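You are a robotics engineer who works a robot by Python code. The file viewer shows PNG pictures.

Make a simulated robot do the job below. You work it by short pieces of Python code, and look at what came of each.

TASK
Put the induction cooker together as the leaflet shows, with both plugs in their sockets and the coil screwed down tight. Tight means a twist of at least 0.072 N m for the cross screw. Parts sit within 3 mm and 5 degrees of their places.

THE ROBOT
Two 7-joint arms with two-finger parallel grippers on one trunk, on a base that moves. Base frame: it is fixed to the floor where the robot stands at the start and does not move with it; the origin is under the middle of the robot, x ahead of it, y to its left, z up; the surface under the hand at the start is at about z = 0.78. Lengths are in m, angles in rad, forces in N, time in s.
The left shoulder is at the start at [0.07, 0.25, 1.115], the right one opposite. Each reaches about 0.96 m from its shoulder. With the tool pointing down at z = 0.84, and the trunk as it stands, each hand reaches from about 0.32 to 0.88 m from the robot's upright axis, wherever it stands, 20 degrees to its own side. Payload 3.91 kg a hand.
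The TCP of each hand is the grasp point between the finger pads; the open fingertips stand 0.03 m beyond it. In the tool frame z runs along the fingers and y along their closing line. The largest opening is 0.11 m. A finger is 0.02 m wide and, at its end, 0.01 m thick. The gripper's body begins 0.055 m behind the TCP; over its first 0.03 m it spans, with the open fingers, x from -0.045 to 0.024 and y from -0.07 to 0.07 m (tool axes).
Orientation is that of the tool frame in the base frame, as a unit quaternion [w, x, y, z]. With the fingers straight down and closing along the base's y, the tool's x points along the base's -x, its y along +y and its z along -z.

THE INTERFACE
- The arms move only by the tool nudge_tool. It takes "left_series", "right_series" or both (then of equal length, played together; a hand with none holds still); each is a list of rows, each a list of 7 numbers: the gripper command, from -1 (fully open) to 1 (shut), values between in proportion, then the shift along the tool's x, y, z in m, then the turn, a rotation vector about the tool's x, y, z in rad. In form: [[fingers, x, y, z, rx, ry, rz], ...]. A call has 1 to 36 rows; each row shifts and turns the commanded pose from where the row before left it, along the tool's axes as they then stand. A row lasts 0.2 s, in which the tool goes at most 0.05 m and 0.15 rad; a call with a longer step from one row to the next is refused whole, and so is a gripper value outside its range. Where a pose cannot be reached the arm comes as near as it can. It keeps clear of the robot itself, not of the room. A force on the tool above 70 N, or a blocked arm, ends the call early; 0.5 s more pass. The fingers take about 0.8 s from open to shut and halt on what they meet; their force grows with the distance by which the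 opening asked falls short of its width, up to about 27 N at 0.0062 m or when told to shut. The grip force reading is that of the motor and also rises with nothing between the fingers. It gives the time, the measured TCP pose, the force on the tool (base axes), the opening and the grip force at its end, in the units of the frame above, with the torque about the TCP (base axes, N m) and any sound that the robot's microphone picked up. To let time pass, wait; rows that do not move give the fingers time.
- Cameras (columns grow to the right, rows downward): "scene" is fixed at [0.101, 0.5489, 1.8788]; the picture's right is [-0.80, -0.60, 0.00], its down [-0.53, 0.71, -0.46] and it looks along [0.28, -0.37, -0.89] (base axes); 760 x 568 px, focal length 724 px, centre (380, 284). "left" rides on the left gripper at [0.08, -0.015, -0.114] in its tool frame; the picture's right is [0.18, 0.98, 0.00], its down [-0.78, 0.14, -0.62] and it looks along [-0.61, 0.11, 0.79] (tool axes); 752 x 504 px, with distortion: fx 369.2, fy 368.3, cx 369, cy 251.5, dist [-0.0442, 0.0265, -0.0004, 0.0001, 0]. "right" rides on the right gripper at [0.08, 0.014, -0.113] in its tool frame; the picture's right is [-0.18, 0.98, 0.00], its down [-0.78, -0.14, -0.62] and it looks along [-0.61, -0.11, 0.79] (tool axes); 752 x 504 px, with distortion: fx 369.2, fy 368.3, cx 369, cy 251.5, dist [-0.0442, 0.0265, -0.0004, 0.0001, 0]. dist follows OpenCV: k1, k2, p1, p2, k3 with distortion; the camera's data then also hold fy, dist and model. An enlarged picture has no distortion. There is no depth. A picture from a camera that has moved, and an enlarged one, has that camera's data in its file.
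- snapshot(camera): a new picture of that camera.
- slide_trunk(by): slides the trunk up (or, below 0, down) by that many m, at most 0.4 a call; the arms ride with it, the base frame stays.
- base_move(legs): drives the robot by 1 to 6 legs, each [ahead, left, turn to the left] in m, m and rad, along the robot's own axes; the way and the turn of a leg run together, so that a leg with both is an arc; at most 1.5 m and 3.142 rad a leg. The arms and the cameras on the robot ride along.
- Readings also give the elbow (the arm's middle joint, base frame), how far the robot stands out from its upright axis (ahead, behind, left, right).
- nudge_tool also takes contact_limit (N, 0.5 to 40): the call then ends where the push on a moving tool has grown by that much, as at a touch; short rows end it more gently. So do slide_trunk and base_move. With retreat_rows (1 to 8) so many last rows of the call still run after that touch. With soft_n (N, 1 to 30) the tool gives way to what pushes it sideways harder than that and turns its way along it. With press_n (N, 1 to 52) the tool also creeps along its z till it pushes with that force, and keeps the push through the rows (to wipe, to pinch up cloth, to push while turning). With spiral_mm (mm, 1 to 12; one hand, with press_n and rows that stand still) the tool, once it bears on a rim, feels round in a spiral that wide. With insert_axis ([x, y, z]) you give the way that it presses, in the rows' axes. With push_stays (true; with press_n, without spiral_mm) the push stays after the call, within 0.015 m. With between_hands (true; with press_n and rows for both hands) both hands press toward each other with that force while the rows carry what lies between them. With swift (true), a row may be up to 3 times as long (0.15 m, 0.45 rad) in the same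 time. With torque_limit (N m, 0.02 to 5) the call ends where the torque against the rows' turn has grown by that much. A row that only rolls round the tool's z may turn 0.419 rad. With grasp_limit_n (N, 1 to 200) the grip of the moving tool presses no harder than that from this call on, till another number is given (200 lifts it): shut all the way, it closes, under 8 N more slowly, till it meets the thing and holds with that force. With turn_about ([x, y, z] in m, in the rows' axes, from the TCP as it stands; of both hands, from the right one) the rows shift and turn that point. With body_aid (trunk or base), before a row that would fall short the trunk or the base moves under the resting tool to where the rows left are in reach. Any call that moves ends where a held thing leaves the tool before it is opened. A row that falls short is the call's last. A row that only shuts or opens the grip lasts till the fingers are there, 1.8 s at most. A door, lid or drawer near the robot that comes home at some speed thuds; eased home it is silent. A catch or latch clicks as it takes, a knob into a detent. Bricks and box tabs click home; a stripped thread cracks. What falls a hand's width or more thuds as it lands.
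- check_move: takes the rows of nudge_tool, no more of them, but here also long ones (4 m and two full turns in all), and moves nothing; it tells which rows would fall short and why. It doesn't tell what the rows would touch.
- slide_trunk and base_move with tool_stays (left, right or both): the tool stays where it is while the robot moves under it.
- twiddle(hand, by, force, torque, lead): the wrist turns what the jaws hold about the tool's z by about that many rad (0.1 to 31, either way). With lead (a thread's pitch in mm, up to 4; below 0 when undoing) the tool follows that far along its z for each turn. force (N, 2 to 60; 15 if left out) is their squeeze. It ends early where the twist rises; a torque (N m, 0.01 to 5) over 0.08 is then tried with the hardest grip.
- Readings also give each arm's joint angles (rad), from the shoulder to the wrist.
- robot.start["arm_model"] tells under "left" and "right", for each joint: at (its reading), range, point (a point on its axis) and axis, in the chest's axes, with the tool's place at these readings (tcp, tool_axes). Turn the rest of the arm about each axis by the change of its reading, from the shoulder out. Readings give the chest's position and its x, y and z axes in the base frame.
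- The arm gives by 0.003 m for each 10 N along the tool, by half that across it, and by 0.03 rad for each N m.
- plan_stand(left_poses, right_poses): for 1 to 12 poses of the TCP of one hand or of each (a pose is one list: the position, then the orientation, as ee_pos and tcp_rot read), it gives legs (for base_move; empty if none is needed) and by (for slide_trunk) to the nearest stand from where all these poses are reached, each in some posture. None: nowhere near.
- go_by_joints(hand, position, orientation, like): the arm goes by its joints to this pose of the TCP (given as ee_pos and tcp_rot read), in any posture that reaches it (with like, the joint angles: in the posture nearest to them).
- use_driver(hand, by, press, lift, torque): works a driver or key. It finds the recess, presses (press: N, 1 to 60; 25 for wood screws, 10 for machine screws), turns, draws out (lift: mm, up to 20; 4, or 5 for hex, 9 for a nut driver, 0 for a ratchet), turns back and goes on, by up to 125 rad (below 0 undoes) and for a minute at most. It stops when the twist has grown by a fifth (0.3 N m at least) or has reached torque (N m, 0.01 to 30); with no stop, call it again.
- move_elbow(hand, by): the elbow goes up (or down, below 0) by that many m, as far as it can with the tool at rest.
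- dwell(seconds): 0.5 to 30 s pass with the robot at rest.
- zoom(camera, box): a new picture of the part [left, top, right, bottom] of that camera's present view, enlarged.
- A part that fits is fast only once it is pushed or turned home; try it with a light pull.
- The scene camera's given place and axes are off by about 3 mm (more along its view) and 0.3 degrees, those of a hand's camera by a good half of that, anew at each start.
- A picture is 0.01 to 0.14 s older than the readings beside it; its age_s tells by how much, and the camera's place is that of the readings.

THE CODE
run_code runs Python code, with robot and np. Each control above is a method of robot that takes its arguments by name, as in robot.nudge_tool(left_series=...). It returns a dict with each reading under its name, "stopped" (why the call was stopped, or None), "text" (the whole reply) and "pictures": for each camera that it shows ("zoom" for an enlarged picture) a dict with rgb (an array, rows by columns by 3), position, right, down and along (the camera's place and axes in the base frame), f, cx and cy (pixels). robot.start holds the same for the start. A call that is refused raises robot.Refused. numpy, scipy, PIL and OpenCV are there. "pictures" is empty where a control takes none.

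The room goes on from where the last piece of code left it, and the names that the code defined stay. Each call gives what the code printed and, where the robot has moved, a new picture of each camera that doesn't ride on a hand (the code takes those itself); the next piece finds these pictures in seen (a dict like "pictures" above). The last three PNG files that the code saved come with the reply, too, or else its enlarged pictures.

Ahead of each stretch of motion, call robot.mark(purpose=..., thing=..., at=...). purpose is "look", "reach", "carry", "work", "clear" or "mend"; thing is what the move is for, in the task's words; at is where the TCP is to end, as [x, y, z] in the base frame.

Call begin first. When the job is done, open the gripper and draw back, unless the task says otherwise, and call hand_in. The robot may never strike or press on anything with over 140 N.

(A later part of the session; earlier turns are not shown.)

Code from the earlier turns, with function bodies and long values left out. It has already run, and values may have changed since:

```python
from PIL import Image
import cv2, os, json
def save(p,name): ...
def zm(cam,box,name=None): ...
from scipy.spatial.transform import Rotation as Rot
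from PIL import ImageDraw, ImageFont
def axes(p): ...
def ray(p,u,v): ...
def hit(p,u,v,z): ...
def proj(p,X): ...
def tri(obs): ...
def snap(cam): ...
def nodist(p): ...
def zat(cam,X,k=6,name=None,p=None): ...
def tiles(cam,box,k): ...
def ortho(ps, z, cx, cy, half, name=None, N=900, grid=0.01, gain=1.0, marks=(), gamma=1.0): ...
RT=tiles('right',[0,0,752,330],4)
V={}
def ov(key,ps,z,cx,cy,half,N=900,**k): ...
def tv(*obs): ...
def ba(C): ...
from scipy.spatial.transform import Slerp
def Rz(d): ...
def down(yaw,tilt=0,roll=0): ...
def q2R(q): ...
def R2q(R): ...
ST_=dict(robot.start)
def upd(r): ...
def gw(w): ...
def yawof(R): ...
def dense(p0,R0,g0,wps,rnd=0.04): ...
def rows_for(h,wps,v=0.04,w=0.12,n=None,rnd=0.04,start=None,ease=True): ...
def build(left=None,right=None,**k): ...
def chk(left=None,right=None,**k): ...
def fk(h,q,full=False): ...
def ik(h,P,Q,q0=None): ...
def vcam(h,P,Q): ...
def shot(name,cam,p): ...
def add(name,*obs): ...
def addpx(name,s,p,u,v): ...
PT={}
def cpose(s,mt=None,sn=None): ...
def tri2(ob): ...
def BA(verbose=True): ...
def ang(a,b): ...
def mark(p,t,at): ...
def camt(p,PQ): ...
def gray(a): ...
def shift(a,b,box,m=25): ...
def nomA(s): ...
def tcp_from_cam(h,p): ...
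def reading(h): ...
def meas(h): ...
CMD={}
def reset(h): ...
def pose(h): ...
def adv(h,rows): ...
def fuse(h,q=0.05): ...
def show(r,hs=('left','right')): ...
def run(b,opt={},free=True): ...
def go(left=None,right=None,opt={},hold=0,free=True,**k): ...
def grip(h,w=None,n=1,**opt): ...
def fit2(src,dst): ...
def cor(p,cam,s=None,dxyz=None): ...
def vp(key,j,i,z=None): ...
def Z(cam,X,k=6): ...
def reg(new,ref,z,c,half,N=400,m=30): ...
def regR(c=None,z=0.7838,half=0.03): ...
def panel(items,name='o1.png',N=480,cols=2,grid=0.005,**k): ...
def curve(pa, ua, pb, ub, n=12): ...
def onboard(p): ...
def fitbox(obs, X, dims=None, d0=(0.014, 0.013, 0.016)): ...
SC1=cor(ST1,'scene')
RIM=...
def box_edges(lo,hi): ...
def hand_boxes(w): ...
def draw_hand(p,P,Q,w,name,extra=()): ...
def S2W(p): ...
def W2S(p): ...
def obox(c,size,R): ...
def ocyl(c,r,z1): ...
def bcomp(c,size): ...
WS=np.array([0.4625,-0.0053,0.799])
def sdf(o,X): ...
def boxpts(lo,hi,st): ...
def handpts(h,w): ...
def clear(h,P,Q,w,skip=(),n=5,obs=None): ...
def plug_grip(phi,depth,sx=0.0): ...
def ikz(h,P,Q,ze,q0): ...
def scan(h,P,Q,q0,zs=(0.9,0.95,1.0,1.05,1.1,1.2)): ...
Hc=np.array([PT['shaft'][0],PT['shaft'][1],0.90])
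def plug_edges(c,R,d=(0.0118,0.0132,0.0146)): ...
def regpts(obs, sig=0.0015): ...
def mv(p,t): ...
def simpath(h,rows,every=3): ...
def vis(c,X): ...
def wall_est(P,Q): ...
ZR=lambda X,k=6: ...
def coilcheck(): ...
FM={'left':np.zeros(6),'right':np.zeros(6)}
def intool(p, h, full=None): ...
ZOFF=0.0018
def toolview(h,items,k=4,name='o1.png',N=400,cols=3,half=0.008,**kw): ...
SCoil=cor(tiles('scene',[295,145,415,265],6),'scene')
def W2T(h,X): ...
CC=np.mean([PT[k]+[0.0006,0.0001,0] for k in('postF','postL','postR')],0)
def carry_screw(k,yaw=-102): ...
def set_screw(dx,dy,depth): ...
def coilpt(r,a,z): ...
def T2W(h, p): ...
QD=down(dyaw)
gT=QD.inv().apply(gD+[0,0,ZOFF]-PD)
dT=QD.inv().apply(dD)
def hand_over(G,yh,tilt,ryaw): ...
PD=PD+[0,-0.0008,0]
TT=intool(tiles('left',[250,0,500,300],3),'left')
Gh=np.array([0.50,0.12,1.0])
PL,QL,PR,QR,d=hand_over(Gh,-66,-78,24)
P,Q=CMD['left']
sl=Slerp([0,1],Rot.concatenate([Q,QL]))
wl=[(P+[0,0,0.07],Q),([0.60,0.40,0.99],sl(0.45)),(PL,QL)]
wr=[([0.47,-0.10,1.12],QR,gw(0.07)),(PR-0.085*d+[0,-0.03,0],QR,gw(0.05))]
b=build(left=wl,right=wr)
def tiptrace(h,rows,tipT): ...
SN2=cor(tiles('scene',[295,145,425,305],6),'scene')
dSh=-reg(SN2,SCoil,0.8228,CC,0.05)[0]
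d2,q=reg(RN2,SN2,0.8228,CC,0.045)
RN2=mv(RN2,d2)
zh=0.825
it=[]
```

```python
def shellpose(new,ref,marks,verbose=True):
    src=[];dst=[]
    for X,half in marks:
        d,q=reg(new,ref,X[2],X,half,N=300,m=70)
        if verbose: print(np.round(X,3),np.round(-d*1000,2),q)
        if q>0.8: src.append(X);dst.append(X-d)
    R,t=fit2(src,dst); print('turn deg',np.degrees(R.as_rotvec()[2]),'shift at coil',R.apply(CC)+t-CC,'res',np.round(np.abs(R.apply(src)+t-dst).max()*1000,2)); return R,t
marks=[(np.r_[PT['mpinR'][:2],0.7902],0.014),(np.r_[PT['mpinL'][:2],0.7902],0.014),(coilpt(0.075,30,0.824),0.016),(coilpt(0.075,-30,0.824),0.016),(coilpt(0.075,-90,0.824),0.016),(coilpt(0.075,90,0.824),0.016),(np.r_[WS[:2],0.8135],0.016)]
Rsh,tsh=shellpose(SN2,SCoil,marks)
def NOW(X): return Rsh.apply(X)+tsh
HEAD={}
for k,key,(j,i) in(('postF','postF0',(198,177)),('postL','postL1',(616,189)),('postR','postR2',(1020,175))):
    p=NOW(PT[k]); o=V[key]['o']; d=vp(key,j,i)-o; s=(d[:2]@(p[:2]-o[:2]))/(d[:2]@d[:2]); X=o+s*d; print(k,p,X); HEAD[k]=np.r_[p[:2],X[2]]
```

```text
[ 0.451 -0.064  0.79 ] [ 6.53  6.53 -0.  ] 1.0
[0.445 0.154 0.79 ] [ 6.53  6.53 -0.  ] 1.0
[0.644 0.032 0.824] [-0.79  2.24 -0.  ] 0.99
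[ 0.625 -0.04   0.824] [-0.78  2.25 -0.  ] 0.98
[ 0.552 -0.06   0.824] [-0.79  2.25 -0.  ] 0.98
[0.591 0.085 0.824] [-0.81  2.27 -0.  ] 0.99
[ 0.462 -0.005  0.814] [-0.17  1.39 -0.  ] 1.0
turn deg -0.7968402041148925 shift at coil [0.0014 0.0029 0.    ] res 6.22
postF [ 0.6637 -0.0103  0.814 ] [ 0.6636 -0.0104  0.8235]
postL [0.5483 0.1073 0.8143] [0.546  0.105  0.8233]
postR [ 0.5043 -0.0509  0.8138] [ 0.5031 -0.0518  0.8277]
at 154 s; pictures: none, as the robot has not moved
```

```python
def scene_shell(): return cor(tiles('scene',[235,110,500,345],6),'scene')
SN2=scene_shell()
rimmarks=[(RIM[k],0.014) for k in RIM]
Rsh,tsh=shellpose(SN2,SC1,rimmarks)
HEAD={}
for k,key,(j,i) in(('postF','postF0',(198,177)),('postL','postL1',(616,189)),('postR','postR2',(1020,175))):
    p=NOW(PT[k]); o=V[key]['o']; d=vp(key,j,i)-o; s=(d[:2]@(p[:2]-o[:2]))/(d[:2]@d[:2]); X=o+s*d; print(k,p,X); HEAD[k]=np.r_[p[:2],X[2]]
```

```text
[0.398 0.202 0.83 ] [-0.82  1.58 -0.  ] 0.99
[ 0.327 -0.068  0.83 ] [ 0.22  1.29 -0.  ] 0.99
[0.728 0.116 0.83 ] [ 0.18  0.27 -0.  ] 0.78
[ 0.656 -0.155  0.83 ] [-0.07  0.13 -0.  ] 0.96
turn deg -0.030930927155150577 shift at coil [-0.0002  0.0009  0.    ] res 0.77
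postF [ 0.6624 -0.0111  0.814 ] [ 0.6633 -0.0102  0.824 ]
postL [0.5455 0.105  0.8143] [0.5458 0.1052 0.824 ]
postR [ 0.5036 -0.0538  0.8138] [ 0.5042 -0.0534  0.8248]
at 154 s; pictures: 780_zoom.png, 781_zoom.png, 782_zoom.png
```

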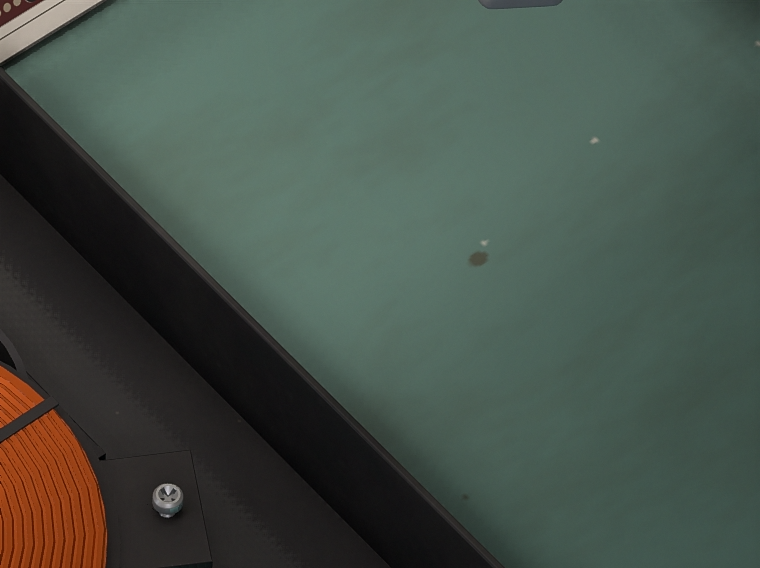

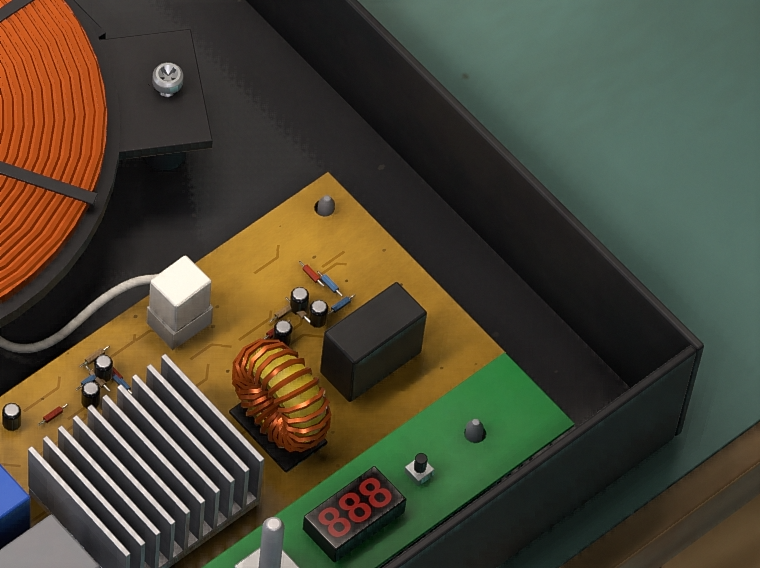

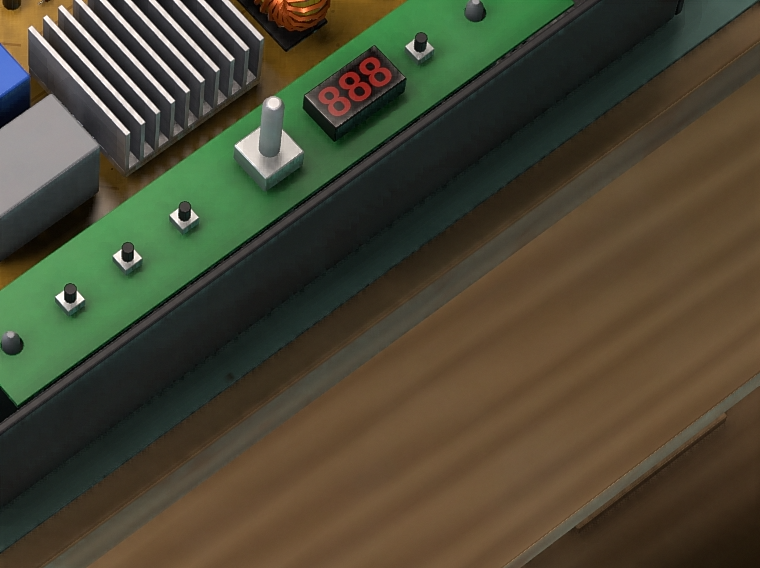

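```python
HEAD={k:vp(key,j,i,0.8255) for k,key,(j,i) in(('postF','postF0',(198,177)),('postL','postL1',(616,189)),('postR','postR2',(1020,175)))}; print(HEAD)
Rsh,tsh=fit2([RIM['NL'],RIM['NR'],CC],[RIM['NL']+[-0.00082,0.00158,0],RIM['NR']+[0.00022,0.00129,0],CC+[-0.0003,0.002,0]])
mark('carry','screwdriver',PL)
r=run(build(left=wl,right=wr))
save(snap('right'),'r.png'); zat('scene',Gh+[0,0,-0.03],4,'z1.png')
```

```text
{'postF': array([ 0.6625, -0.0093,  0.8255]), 'postL': array([0.5451, 0.1059, 0.8255]), 'postR': array([ 0.5039, -0.053 ,  0.8255])}
t 159.1 stopped: None
left read [0.4925 0.1365 1.0048] cmd [0.4928 0.1374 1.0043] yaw -65.04/-65.45 z [ 0.3988 -0.8929 -0.2091] F [-0.2, 0.3, -0.7] T [-0.01, 0.03, -0.01] w 0.0317 g 26.9 elb [0.2106, 0.6139, 1.0233]
right read [0.5062 0.0709 1.1348] cmd [0.5075 0.0718 1.1347] yaw 23.95/23.96 z [-0.0578  0.1284 -0.99  ] F [0.2, 0.0, 0.1] T [0.05, -0.01, 0.02] w 0.0503 g 0.1 elb [0.4536, -0.303, 1.2158]
left joints allow a turn about the tool's z of: [2.618, -4.363]|right joints allow a turn about the tool's z of: [5.934, -0.873]
at 159 s; pictures: scene, r.png, z1.png
```

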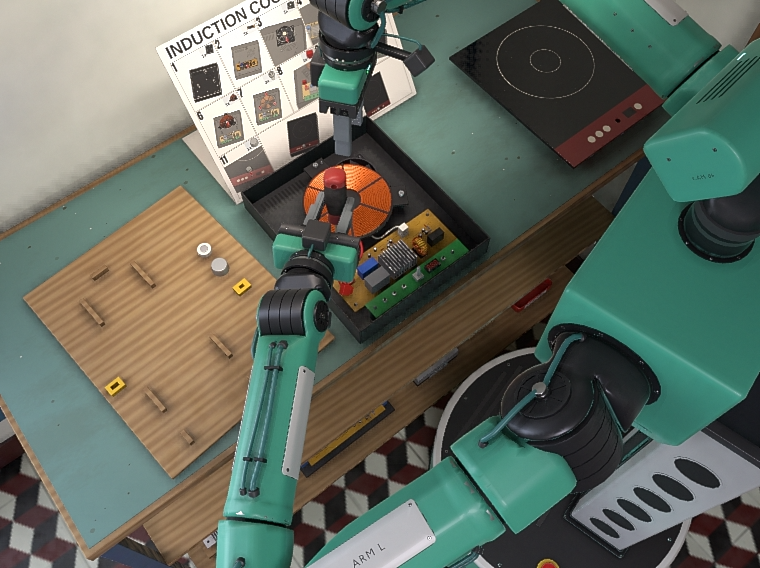

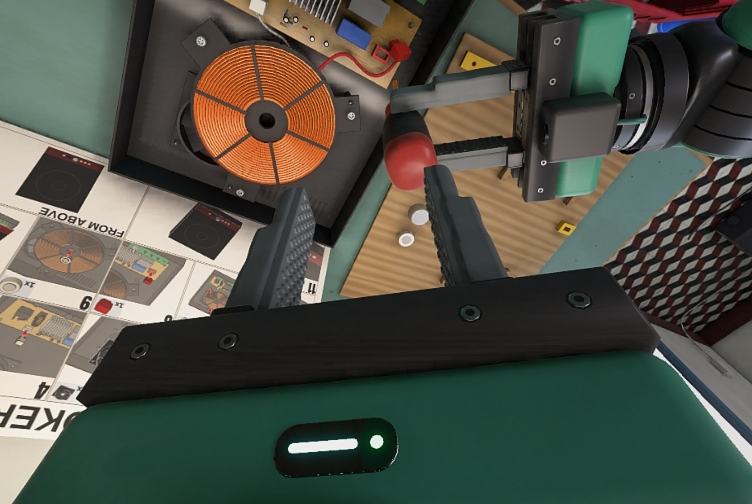

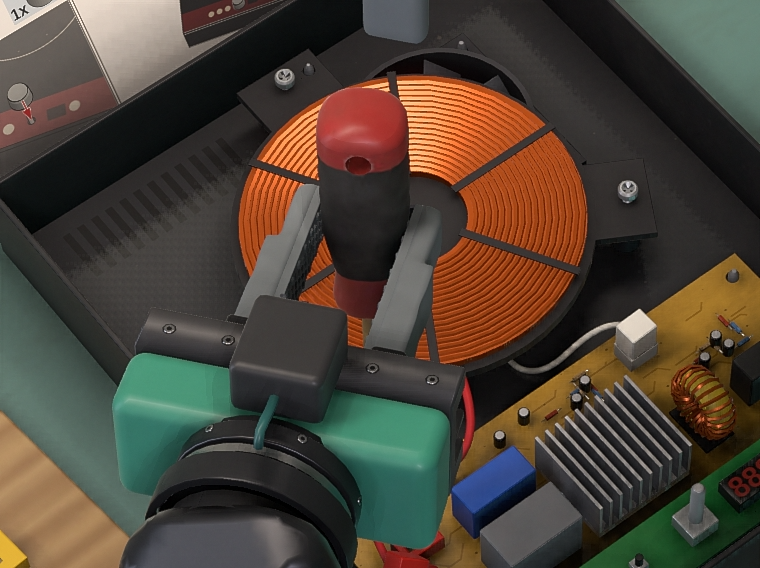

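```python
PLc,QLc=CMD['left']; Gw=PLc+QLc.apply(gT); dw=QLc.apply(dT); print(Gw,dw)
def drv_edges(G,d,R):
    E=[(G+0.1405*d,G-0.068*d)]
    a=R.apply([0,1,0]); b=np.cross(d,a)
    for s in(-0.06,0.0):
        c=[G+s*d+0.016*(i*a+j*b) for i,j in((1,1),(1,-1),(-1,-1),(-1,1))]; E+=[(c[k],c[(k+1)%4]) for k in range(4)]
    return E
E=drv_edges(Gw-[0,0,ZOFF],dw,QLc)
def drawE(p,E,name):
    im=Image.fromarray(p['rgb']); d_=ImageDraw.Draw(im)
    for a,b in E: d_.line([tuple(x) for x in proj(p,np.array([a,b]))],fill=(0,255,255))
    im.save(name)
zr=cor(zm('right',[300,30,530,200]),'right'); drawE(zr,E,'z1.png')
zs=cor(zat('scene',Gh+[0,0,0.02],7),'scene'); drawE(zs,E,'z2.png')
RT8=tiles('right',[240,130,520,290],4); it=[]
for n,(T,w) in enumerate(((RT8,0.0503),(RT,0.11))):
    for s in(1,-1): it.append(('f%d%s'%(n,'LR'[s<0]),intool(T,'right'),-0.03,[0,s*w/2],0.015,[[x,s*w/2] for x in(-0.01,0.01)]))
panel(it,cols=4,N=360,gamma=0.6)
```

```text
[0.5011 0.1188 0.9999] [-0.0607  0.1317 -0.9894]
at 159 s; pictures: z1.png, z2.png, o1.png
```

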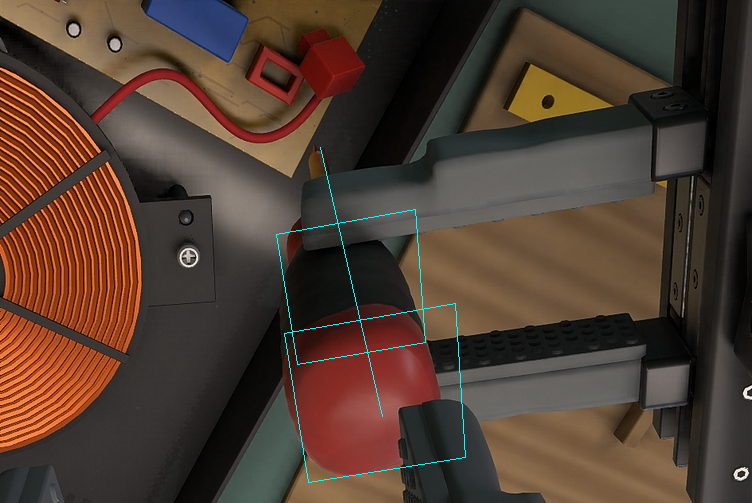

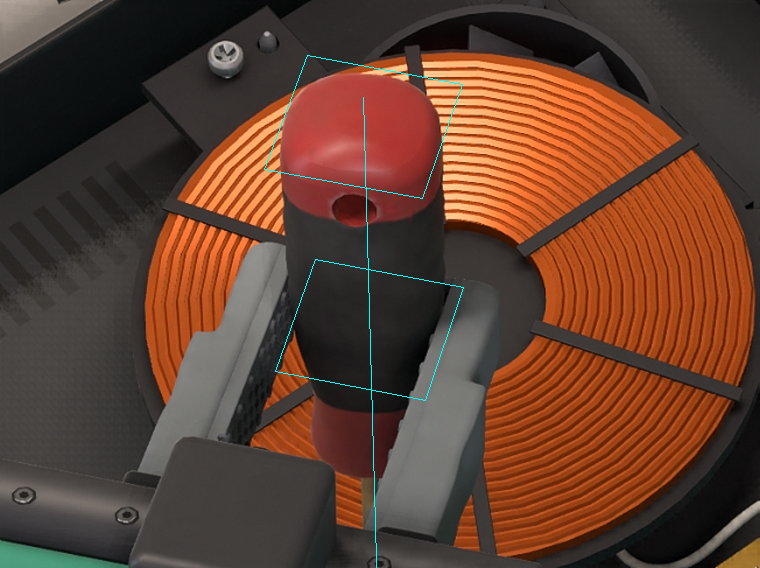

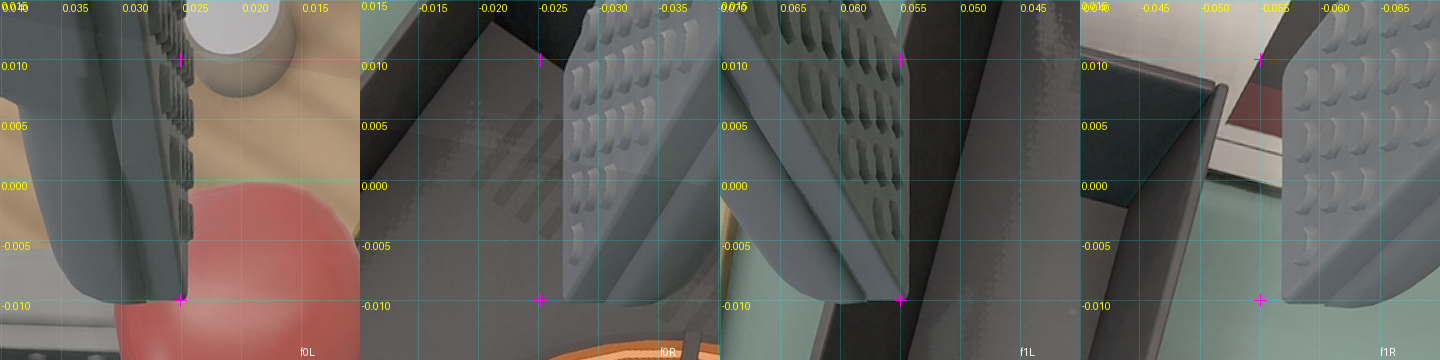

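```python
FM['right'][:3]=[0.0003,0.00125,0.0004]
y=np.cross(dw,QLc.apply([0,1,0])); y/=np.linalg.norm(y)
if y@CMD['right'][1].apply([0,1,0])<0: y=-y
QR=Rot.from_matrix(np.array([np.cross(y,dw),y,dw]).T); PR=Gw-0.050*dw; print(yawof(QR),PR)
mark('reach','screwdriver',PR)
wr=[(PR-0.062*dw,QR,gw(0.05)),(PR,QR,gw(0.044))]
c=chk(right=wr,v=0.02,rnd=0.012)
if 'every row' in c['text']:
    r=go(right=wr,v=0.02,rnd=0.012)
    full=intool(snap('right'),'right'); zr=intool(zm('right',[260,40,500,300]),'right')
    E=[(np.array([0,0,0.02]),np.array([0,0,-0.1905]))]+[(np.array([-0.016,s*0.016,z]),np.array([0.016,s*0.016,z])) for s in(1,-1) for z in(0.0,)]
    drawE(zr,E,'z1.png'); zs=cor(zat('scene',Gh+[0,0,0.03],7,'z2.png'),'scene')
    toolview('right',[np.array([0,0,-0.1905])],half=0.012,cols=1,k=6)
```

```text
24.12236124338087 [0.5042 0.1122 1.0494]
rows 7
every row is in reach
t 161.2 stopped: None
right read [0.5034 0.1109 1.0487] cmd [0.5039 0.1116 1.0492] yaw 24.30/24.18 z [-0.0575  0.1345 -0.9892] F [0.6, -1.0, 0.4] T [-0.02, -0.01, 0.02] w 0.0436 g 0.1 elb [0.4657, -0.2785, 1.1686]
right joints allow a turn about the tool's z of: [5.76, -0.873]
at 161 s; pictures: scene, z1.png, z2.png, o1.png
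```

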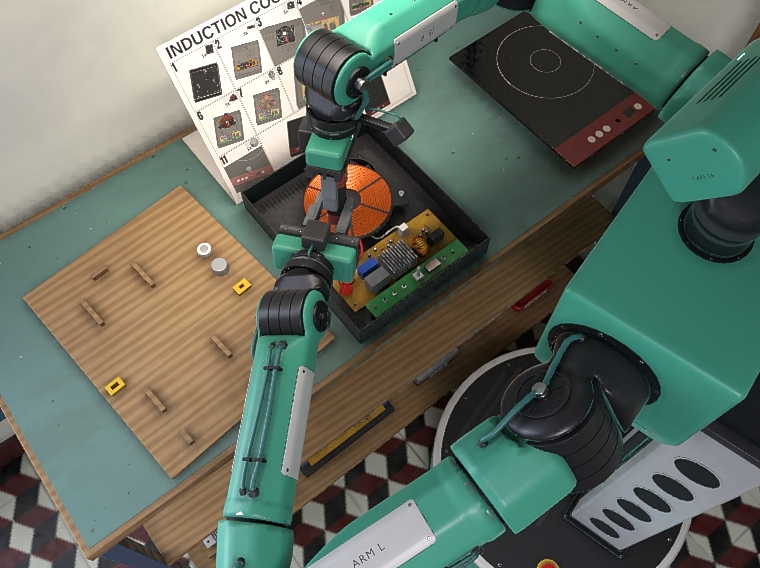

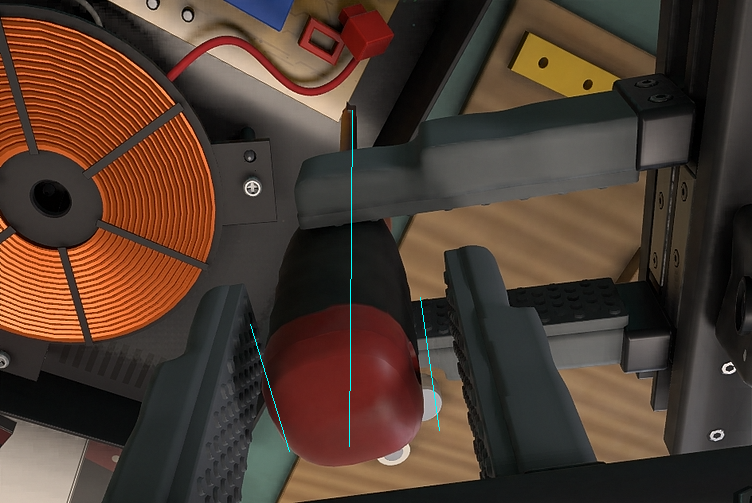

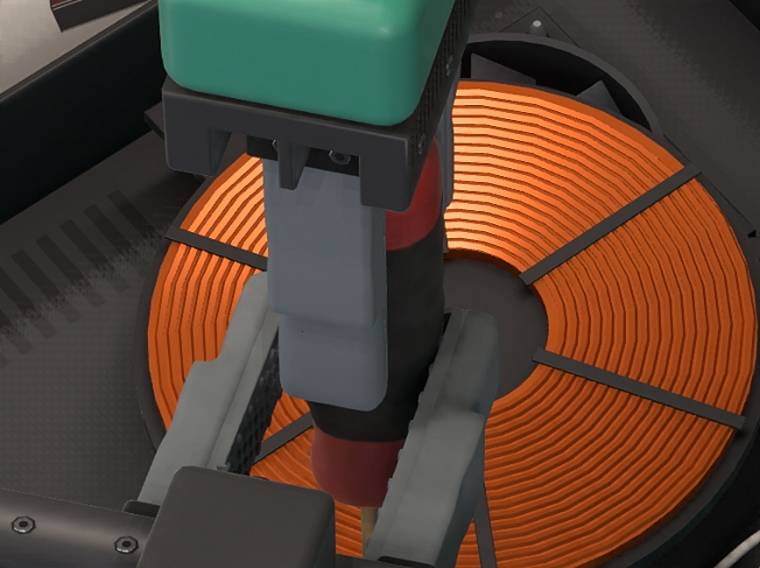

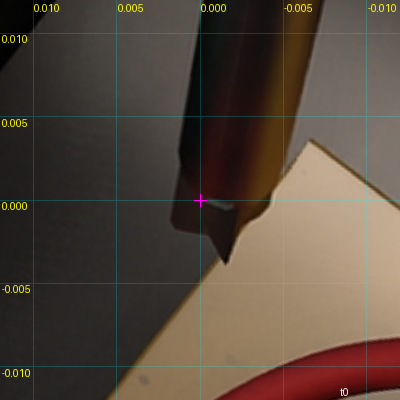

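```python
r=run({'right_series':[[gw(0.04),0.0003,-0.0012,0,0,0,0],[1,0,0,0,0,0,0]]},dict(grasp_limit_n=200),free=False)
print(ST_['left_force'],ST_['left_torque'])
HO=dict(L=CMD['left'],R=CMD['right'])
if 0.028<r['right_width']<0.035:
    mark('clear','screwdriver',CMD['left'][0]-0.15*CMD['left'][1].apply([0,0,1]))
    r=grip('left',0.046); print(r['right_force'],r['right_torque'])
    toolview('right',[np.array([0,0,-0.1905])],half=0.012,cols=1,k=6)
```

```text
t 161.9 stopped: None
right read [0.5029 0.1099 1.0484] cmd [0.5041 0.1104 1.0491] yaw 24.19/24.18 z [-0.0574  0.1346 -0.9892] F [0.7, -0.8, 0.4] T [-0.03, -0.04, 0.01] w 0.0286 g 27.0 elb [0.4653, -0.2787, 1.1659]
right joints allow a turn about the tool's z of: [5.76, -0.873]
[-0.4, 0.4, -1.6] [0.01, 0.01, 0.01]
t 162.7 stopped: None
left read [0.493  0.1366 1.0052] cmd [0.4928 0.1374 1.0043] yaw -66.92/-65.45 z [ 0.404  -0.8902 -0.2106] F [-0.7, 0.1, -0.7] T [0.01, -0.01, -0.03] w 0.0459 g 0.0 elb [0.2102, 0.6121, 1.0236]
left joints allow a turn about the tool's z of: [2.618, -4.363]|left_mean force: [0.04, 0.33, -0.36]|right_mean force: [0.1, -0.25, -0.14]
[0.0, -0.9, -0.5] [0.0, 0.02, 0.02]
at 163 s; pictures: scene, o1.png
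```

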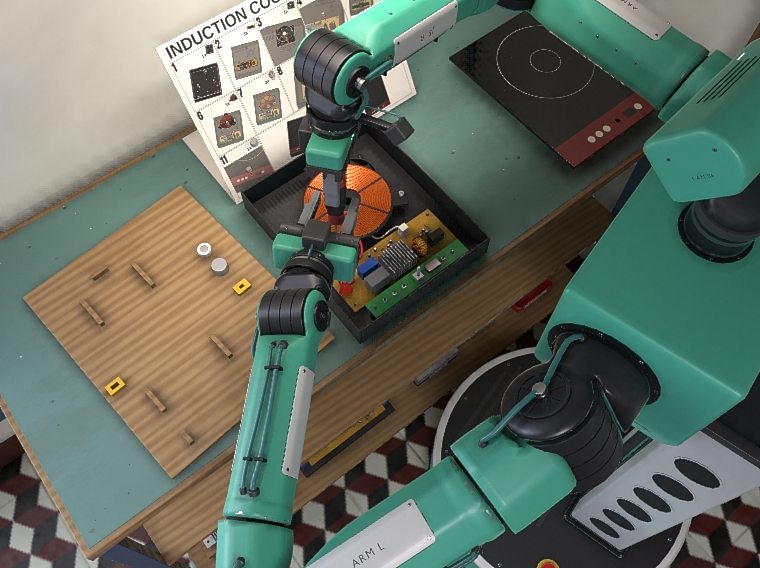

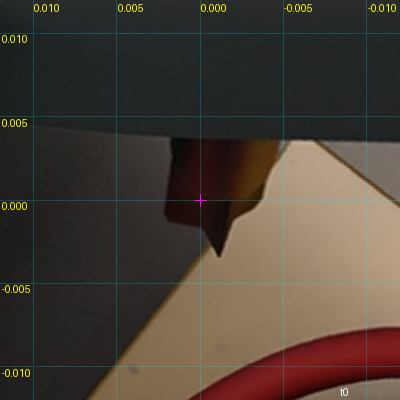

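```python
tipT=np.array([0.0003,-0.0009,0.1905])
P,Q=CMD['left']; PLo,QLo=np.array([0.46,0.31,0.97]),down(-68,-36)
wl=[(P-0.07*Q.apply([0,0,1]),Q,gw(0.055)),(PLo,QLo,gw(0.11))]
def over(k,h=0.007,yaw=24): Q=down(yaw); return HEAD[k]+[0,0,h+ZOFF]-Q.apply(tipT),Q
Pd,Qd=over('postL'); mark('carry','screwdriver',Pd)
rl=rows_for('left',wl,v=0.03,rnd=0.02); rr=[[1,0,0,0,0,0,0]]*4+rows_for('right',[(Pd+[0,0,0.018],Qd),(Pd,Qd)],v=0.015,rnd=0.012)
def pad(rl,rr):
    n=max(len(rl),len(rr)); return dict(left_series=rl+[[rl[-1][0],0,0,0,0,0,0]]*(n-len(rl)),right_series=rr+[[rr[-1][0],0,0,0,0,0,0]]*(n-len(rr)))
b=pad(rl,rr); print(np.round(tiptrace('right',rr,tipT),3)[-6:]); c=robot.check_move(**b); print(c['text'])
if 'every row' in c['text']:
    r=run(b); save(snap('left'),'l.png')
    zat('left',HEAD['postL']+[0,0,0.005],12,'z1.png'); zat('scene',HEAD['postL']+[0,0,0.005],20,'z2.png')
```

```text
[[0.5   0.131 0.859]
 [0.513 0.124 0.857]
 [0.53  0.114 0.854]
 [0.544 0.106 0.848]
 [0.545 0.106 0.839]
 [0.545 0.106 0.834]]
every row is in reach
t 165.4 stopped: None
left read [0.4602 0.3098 0.9707] cmd [0.4603 0.3104 0.9702] yaw -68.09/-68.06 z [ 0.2224 -0.5469 -0.8071] F [-0.3, 0.6, -0.3] T [0.0, 0.0, 0.01] w 0.1098 g 0.1 elb [0.1301, 0.6463, 1.0846]
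right read [0.5455 0.1065 1.0242] cmd [0.5453 0.1069 1.0245] yaw 24.24/24.07 z [-0.0028  0.0035 -1.    ] F [0.2, 1.5, 0.8] T [0.02, -0.03, 0.0] w 0.0286 g 27.3 elb [0.4644, -0.2534, 1.1749]
left joints allow a turn about the tool's z of: [2.443, -3.491]|right joints allow a turn about the tool's z of: [5.585, -0.698]
at 165 s; pictures: scene, l.png, z1.png, z2.png
```

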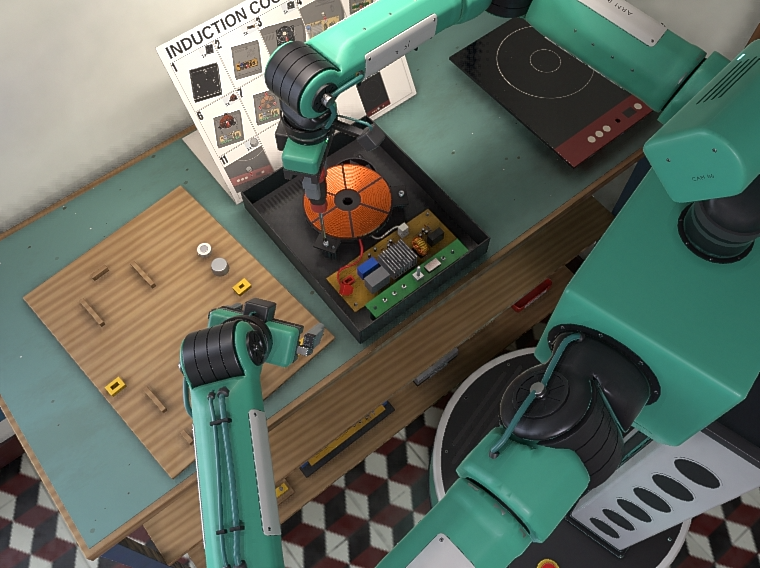

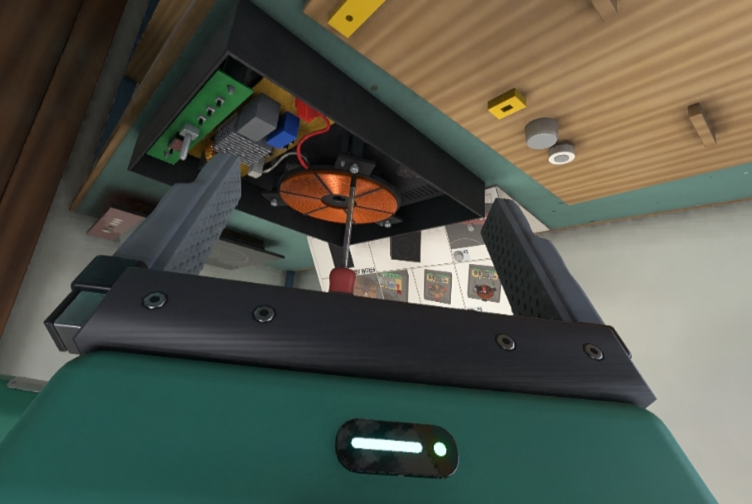

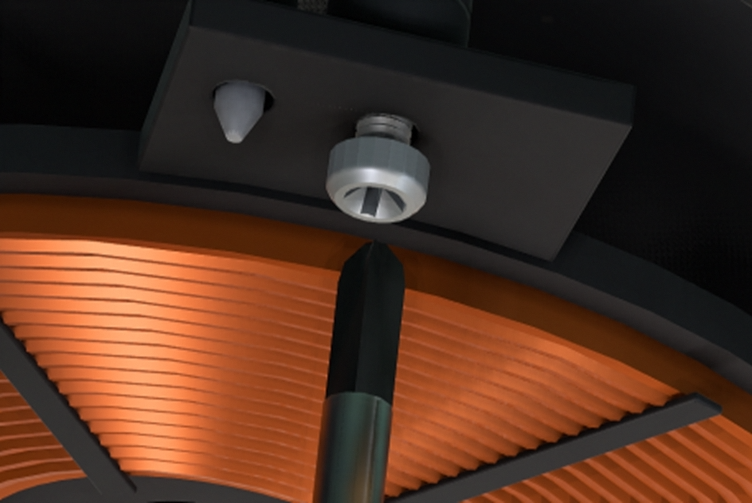

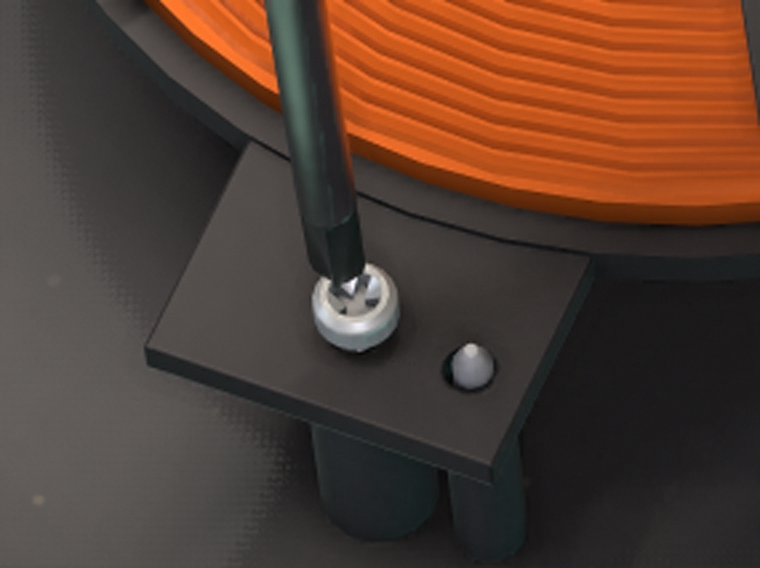

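```python
def tipviews(k):
    X=HEAD[k]+[0,0,0.004]
    zl=cor(zat('left',X,16),'left'); zs=cor(zat('scene',X,30),'scene'); zr=cor(zat('right',X,16),'right')
    ims=[cv2.resize(p['rgb'],None,fx=1,fy=1)[p['rgb'].shape[0]//2-230:p['rgb'].shape[0]//2+230,150:600] for p in(zl,zs,zr)]
    im=np.hstack(ims); Image.fromarray((255*(im/255.)**0.75).astype('uint8')).save('o1.png'); return zl,zs,zr
def tipoff(vs,heads,tips):
    obs=[]
    for n,(p,h,t) in enumerate(zip(vs,heads,tips)):
        if h is None: continue
        f=lambda q:(q[0]-450*n+150,q[1]+p['rgb'].shape[0]//2-230)
        o,d=ray(p,*f(h)); s=(Hc-o)@d; q=mv(p,Hc-(o+s*d)); obs.append((q,*f(t)))
    X,e=tri(obs); print('tip - head (mm)',np.round((X-Hc)*1000,2),e); return X-Hc
Hc=HEAD['postL']; vs=tipviews('postL')
```

```text
at 165 s; pictures: o1.png
```

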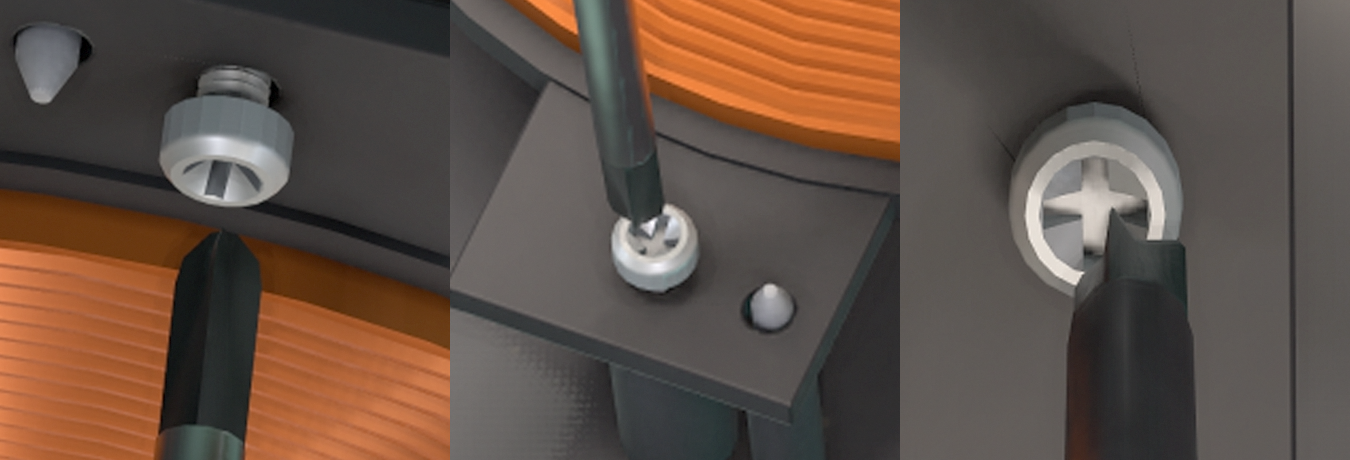

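```python
off=tipoff(vs,[(223,180),(654,238),(1096,210)],[(223,228),(640,218),(1125,245)])
```

```text
tip - head (mm) [0.21 1.32 4.59] [np.float64(0.5), np.float64(0.6), np.float64(0.3)]
at 165 s; pictures: none, as the robot has not moved
```

```python
mark('work','screw',CMD['right'][0]+[0,0,-0.01])
r=upd(robot.use_driver(hand='right',by=45,press=10,lift=4,torque=0.12)); reset('right'); print(r['text']); show(r,['right'])
vs=tipviews('postL')
```

```text
t: 224.8
left_ee_pos: [0.4606, 0.3094, 0.9709]
left_tcp_rot: [0.258, 0.532, 0.788, -0.173]
left_force: [-0.3, -0.5, 0.6]
left_torque: [-0.01, 0.01, 0.02]
left_width: 0.1098
left_gripper_force: 0.1
left_joint angles: [0.922, 1.447, -0.838, 2.217, 1.847, -1.117, -0.499]
left_elbow: [0.1301, 0.6463, 1.0846]
right_ee_pos: [0.5449, 0.1047, 1.0193]
right_tcp_rot: [0.0, 0.777, -0.629, -0.005]
right_force: [0.3, 0.5, -0.1]
right_torque: [0.03, -0.03, 0.0]
right_width: 0.0286
right_gripper_force: 26.9
right_joint angles: [1.775, 0.077, -1.567, 1.48, -1.365, 1.6, 2.768]
right_elbow: [0.4603, -0.2637, 1.1936]
trunk travel left (down, up): [-0.548, 0.392]
robot x, y, heading: [0.0026, 0.001, 0.0]
stands out: [0.605, 0.29, 0.724, 0.319]
chest position: [0.0035, 0.0023, 1.1121]
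chest axes: [[1.0, 0.0, -0.0035], [0.0, 1.0, -0.0019], [0.0035, 0.0019, 1.0]]
stops so far: 1
turned: 19.181
t 224.8 stopped: None
right read [0.5449 0.1047 1.0193] cmd [0.5446 0.1045 1.019 ] yaw 102.02/101.92 z [-0.0078  0.0063 -0.9999] F [0.3, 0.5, -0.1] T [0.03, -0.03, 0.0] w 0.0286 g 26.9 elb [0.4603, -0.2637, 1.1936]
turned: 19.181
at 225 s; pictures: scene, o1.png
```

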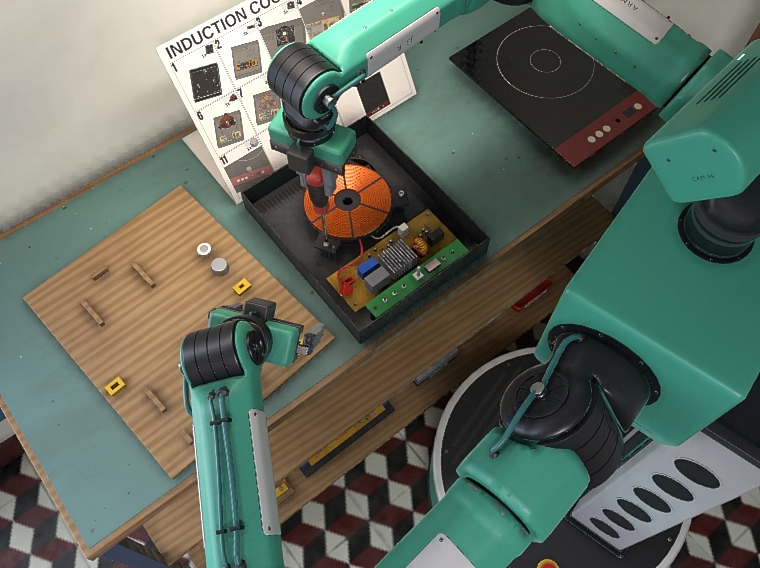

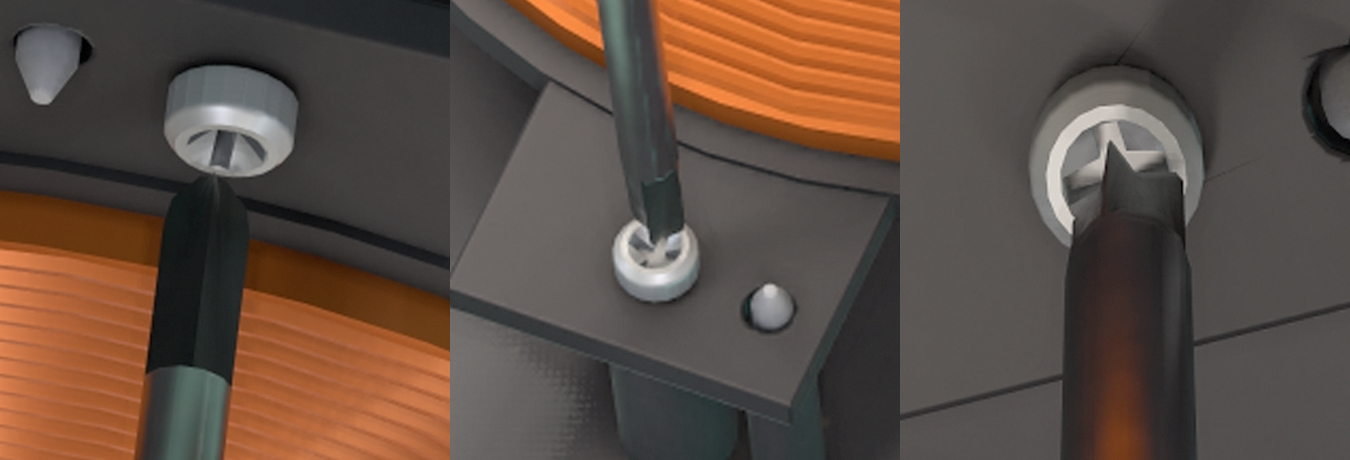

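```python
r=upd(robot.use_driver(hand='right',by=20,press=10,lift=4,torque=0.12)); reset('right'); show(r,['right']); print(r['right_joint angles'])
vs=tipviews('postL')
```

```text
t 247.3 stopped: the twist has grown
right read [0.5441 0.105  1.0126] cmd [0.5444 0.1051 1.0131] yaw -162.51/-162.48 z [-0.0076 -0.0032 -1.    ] F [-1.3, -0.8, -1.3] T [0.02, -0.02, -0.01] w 0.0286 g 27.3 elb [0.4631, -0.2544, 1.1624]
turned: 7.487|stopped: the twist has grown
[1.693, 0.066, -1.48, 1.477, -1.456, 1.682, 1.114]
at 247 s; pictures: scene, o1.png
```

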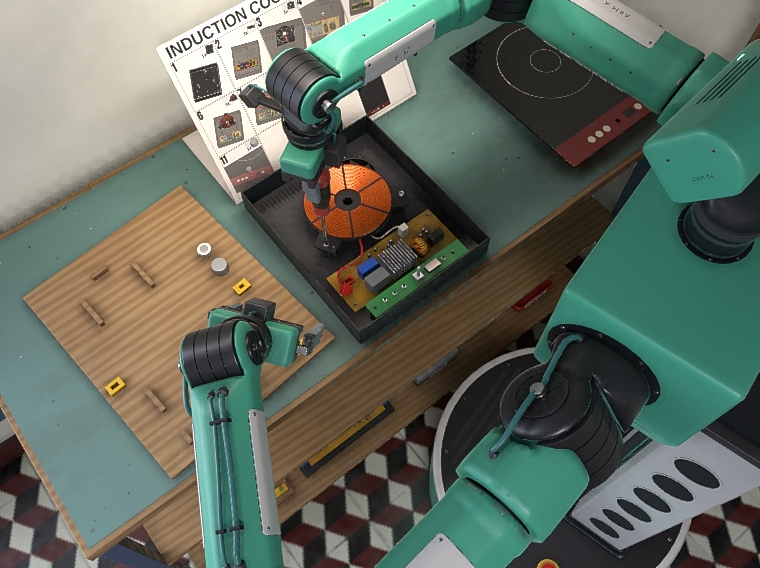

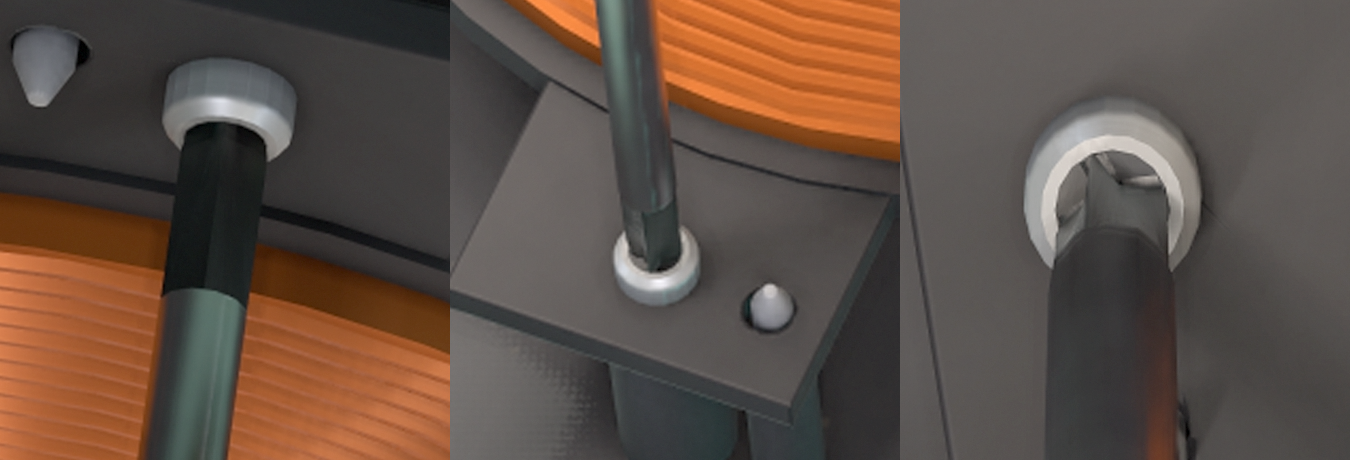

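```python
y0=yawof(CMD['right'][1]); A0=zat('left',HEAD['postL'],24)
r=run({'right_series':[[1,0,0,0,0,0,0]]*3+[[1,0,0,0,0,0,0.04]]*10},dict(press_n=10,torque_limit=0.10))
print('turned deg',y0-yawof(CMD['right'][1]))
A1=zat('left',HEAD['postL'],24); Image.fromarray(np.hstack([A0['rgb'],A1['rgb']])).save('o1.png')
```

```text
t 248.9 stopped: stopped in row 6 (right hand): the torque grew by the amount asked; the commanded pose is now the measured one
right read [0.5442 0.1062 1.0132] cmd [0.5447 0.1063 1.0138] yaw -165.41/-165.50 z [-0.0069 -0.0089 -0.9999] F [-0.6, 0.2, -0.4] T [-0.04, 0.01, 0.01] w 0.0286 g 27.2 elb [0.4671, -0.2579, 1.1661]
right joints allow a turn about the tool's z of: [2.269, -4.014]|stopped in row 6 (right hand): the torque grew by the amount asked; the commanded pose is now the measured one
turned deg 3.0156700601511375
at 249 s; pictures: scene, o1.png
```

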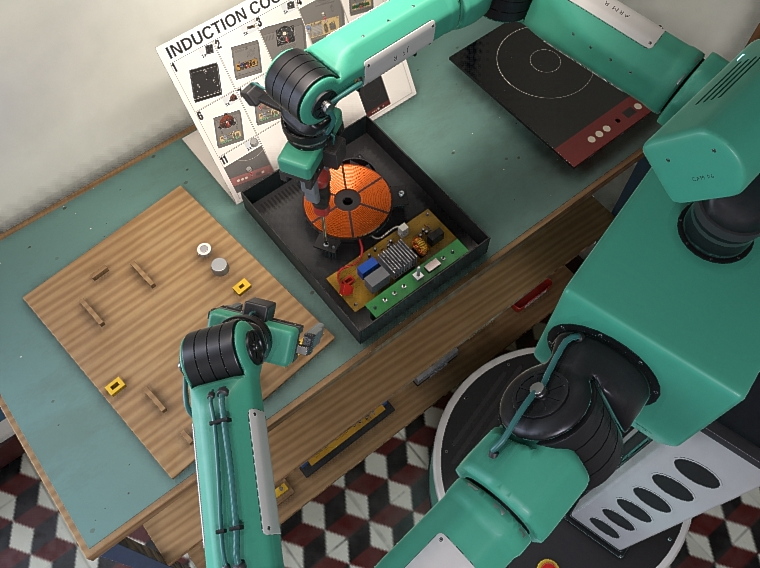

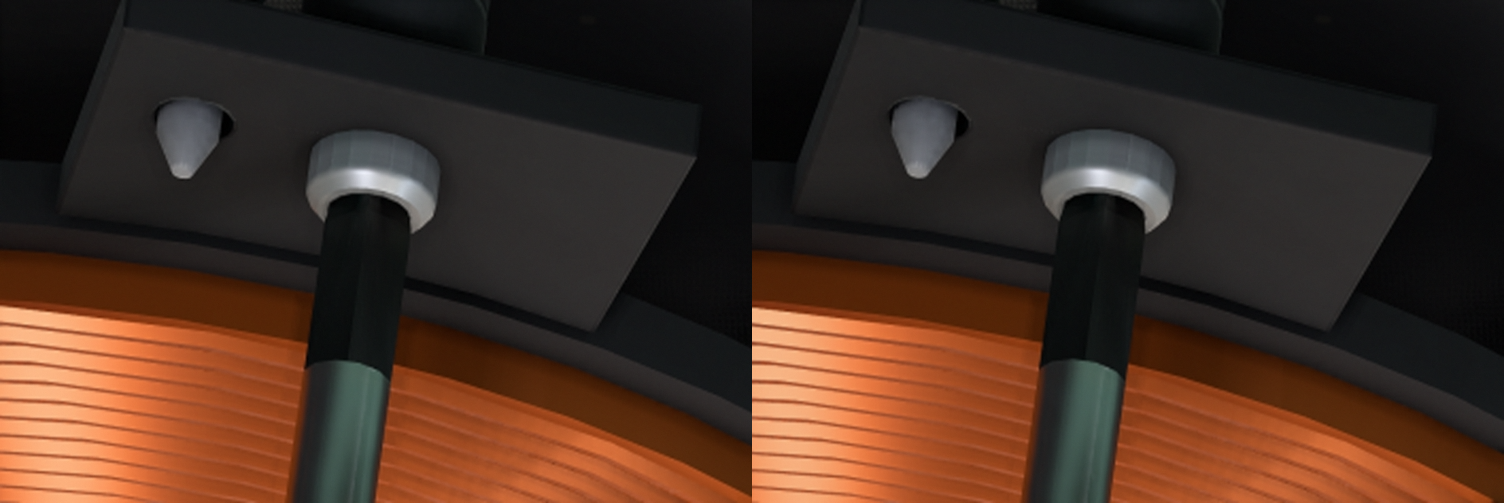

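```python
def headnow(k):
    d,q=reg(Z('scene',HEAD[k],8),SN2,0.8255,HEAD[k]-[0.001,-0.001,0],0.009,N=300,m=70); print(k,'shift',-d,q); return HEAD0[k]-d
HEAD0=dict(HEAD); HEAD['postF']=headnow('postF'); HEAD['postR']=headnow('postR')
tipT=np.array([0.0003,-0.0004,0.1925])
def next_screw(k,yaw):
    global Hc,vs
    P,Q=CMD['right']; Pd,Qd=over(k,0.0055,yaw); mark('carry','screwdriver',Pd)
    wr=[(P+[0,0,0.028],Q),(Pd+[0,0,0.018],Qd),(Pd,Qd)]
    c=chk(right=wr,v=0.025,rnd=0.012,w=0.14)
    if 'every row' in c['text']:
        go(right=wr,v=0.025,rnd=0.012,w=0.14); Hc=HEAD[k]; vs=tipviews(k)
next_screw('postF',-110)
```

```text
postF shift [-0.0014 -0.0008 -0.    ] 0.33
postR shift [-0.      0.0001 -0.    ] 0.91
rows 11
every row is in reach
t 251.5 stopped: None
right read [ 0.6612 -0.0139  1.0235] cmd [ 0.6615 -0.0123  1.0245] yaw -109.79/-109.89 z [ 0.0038  0.0051 -1.    ] F [0.6, -0.4, -0.4] T [0.04, 0.0, 0.03] w 0.0286 g 27.0 elb [0.4631, -0.3248, 1.156]
right joints allow a turn about the tool's z of: [3.142, -2.793]
at 252 s; pictures: scene, o1.png
```

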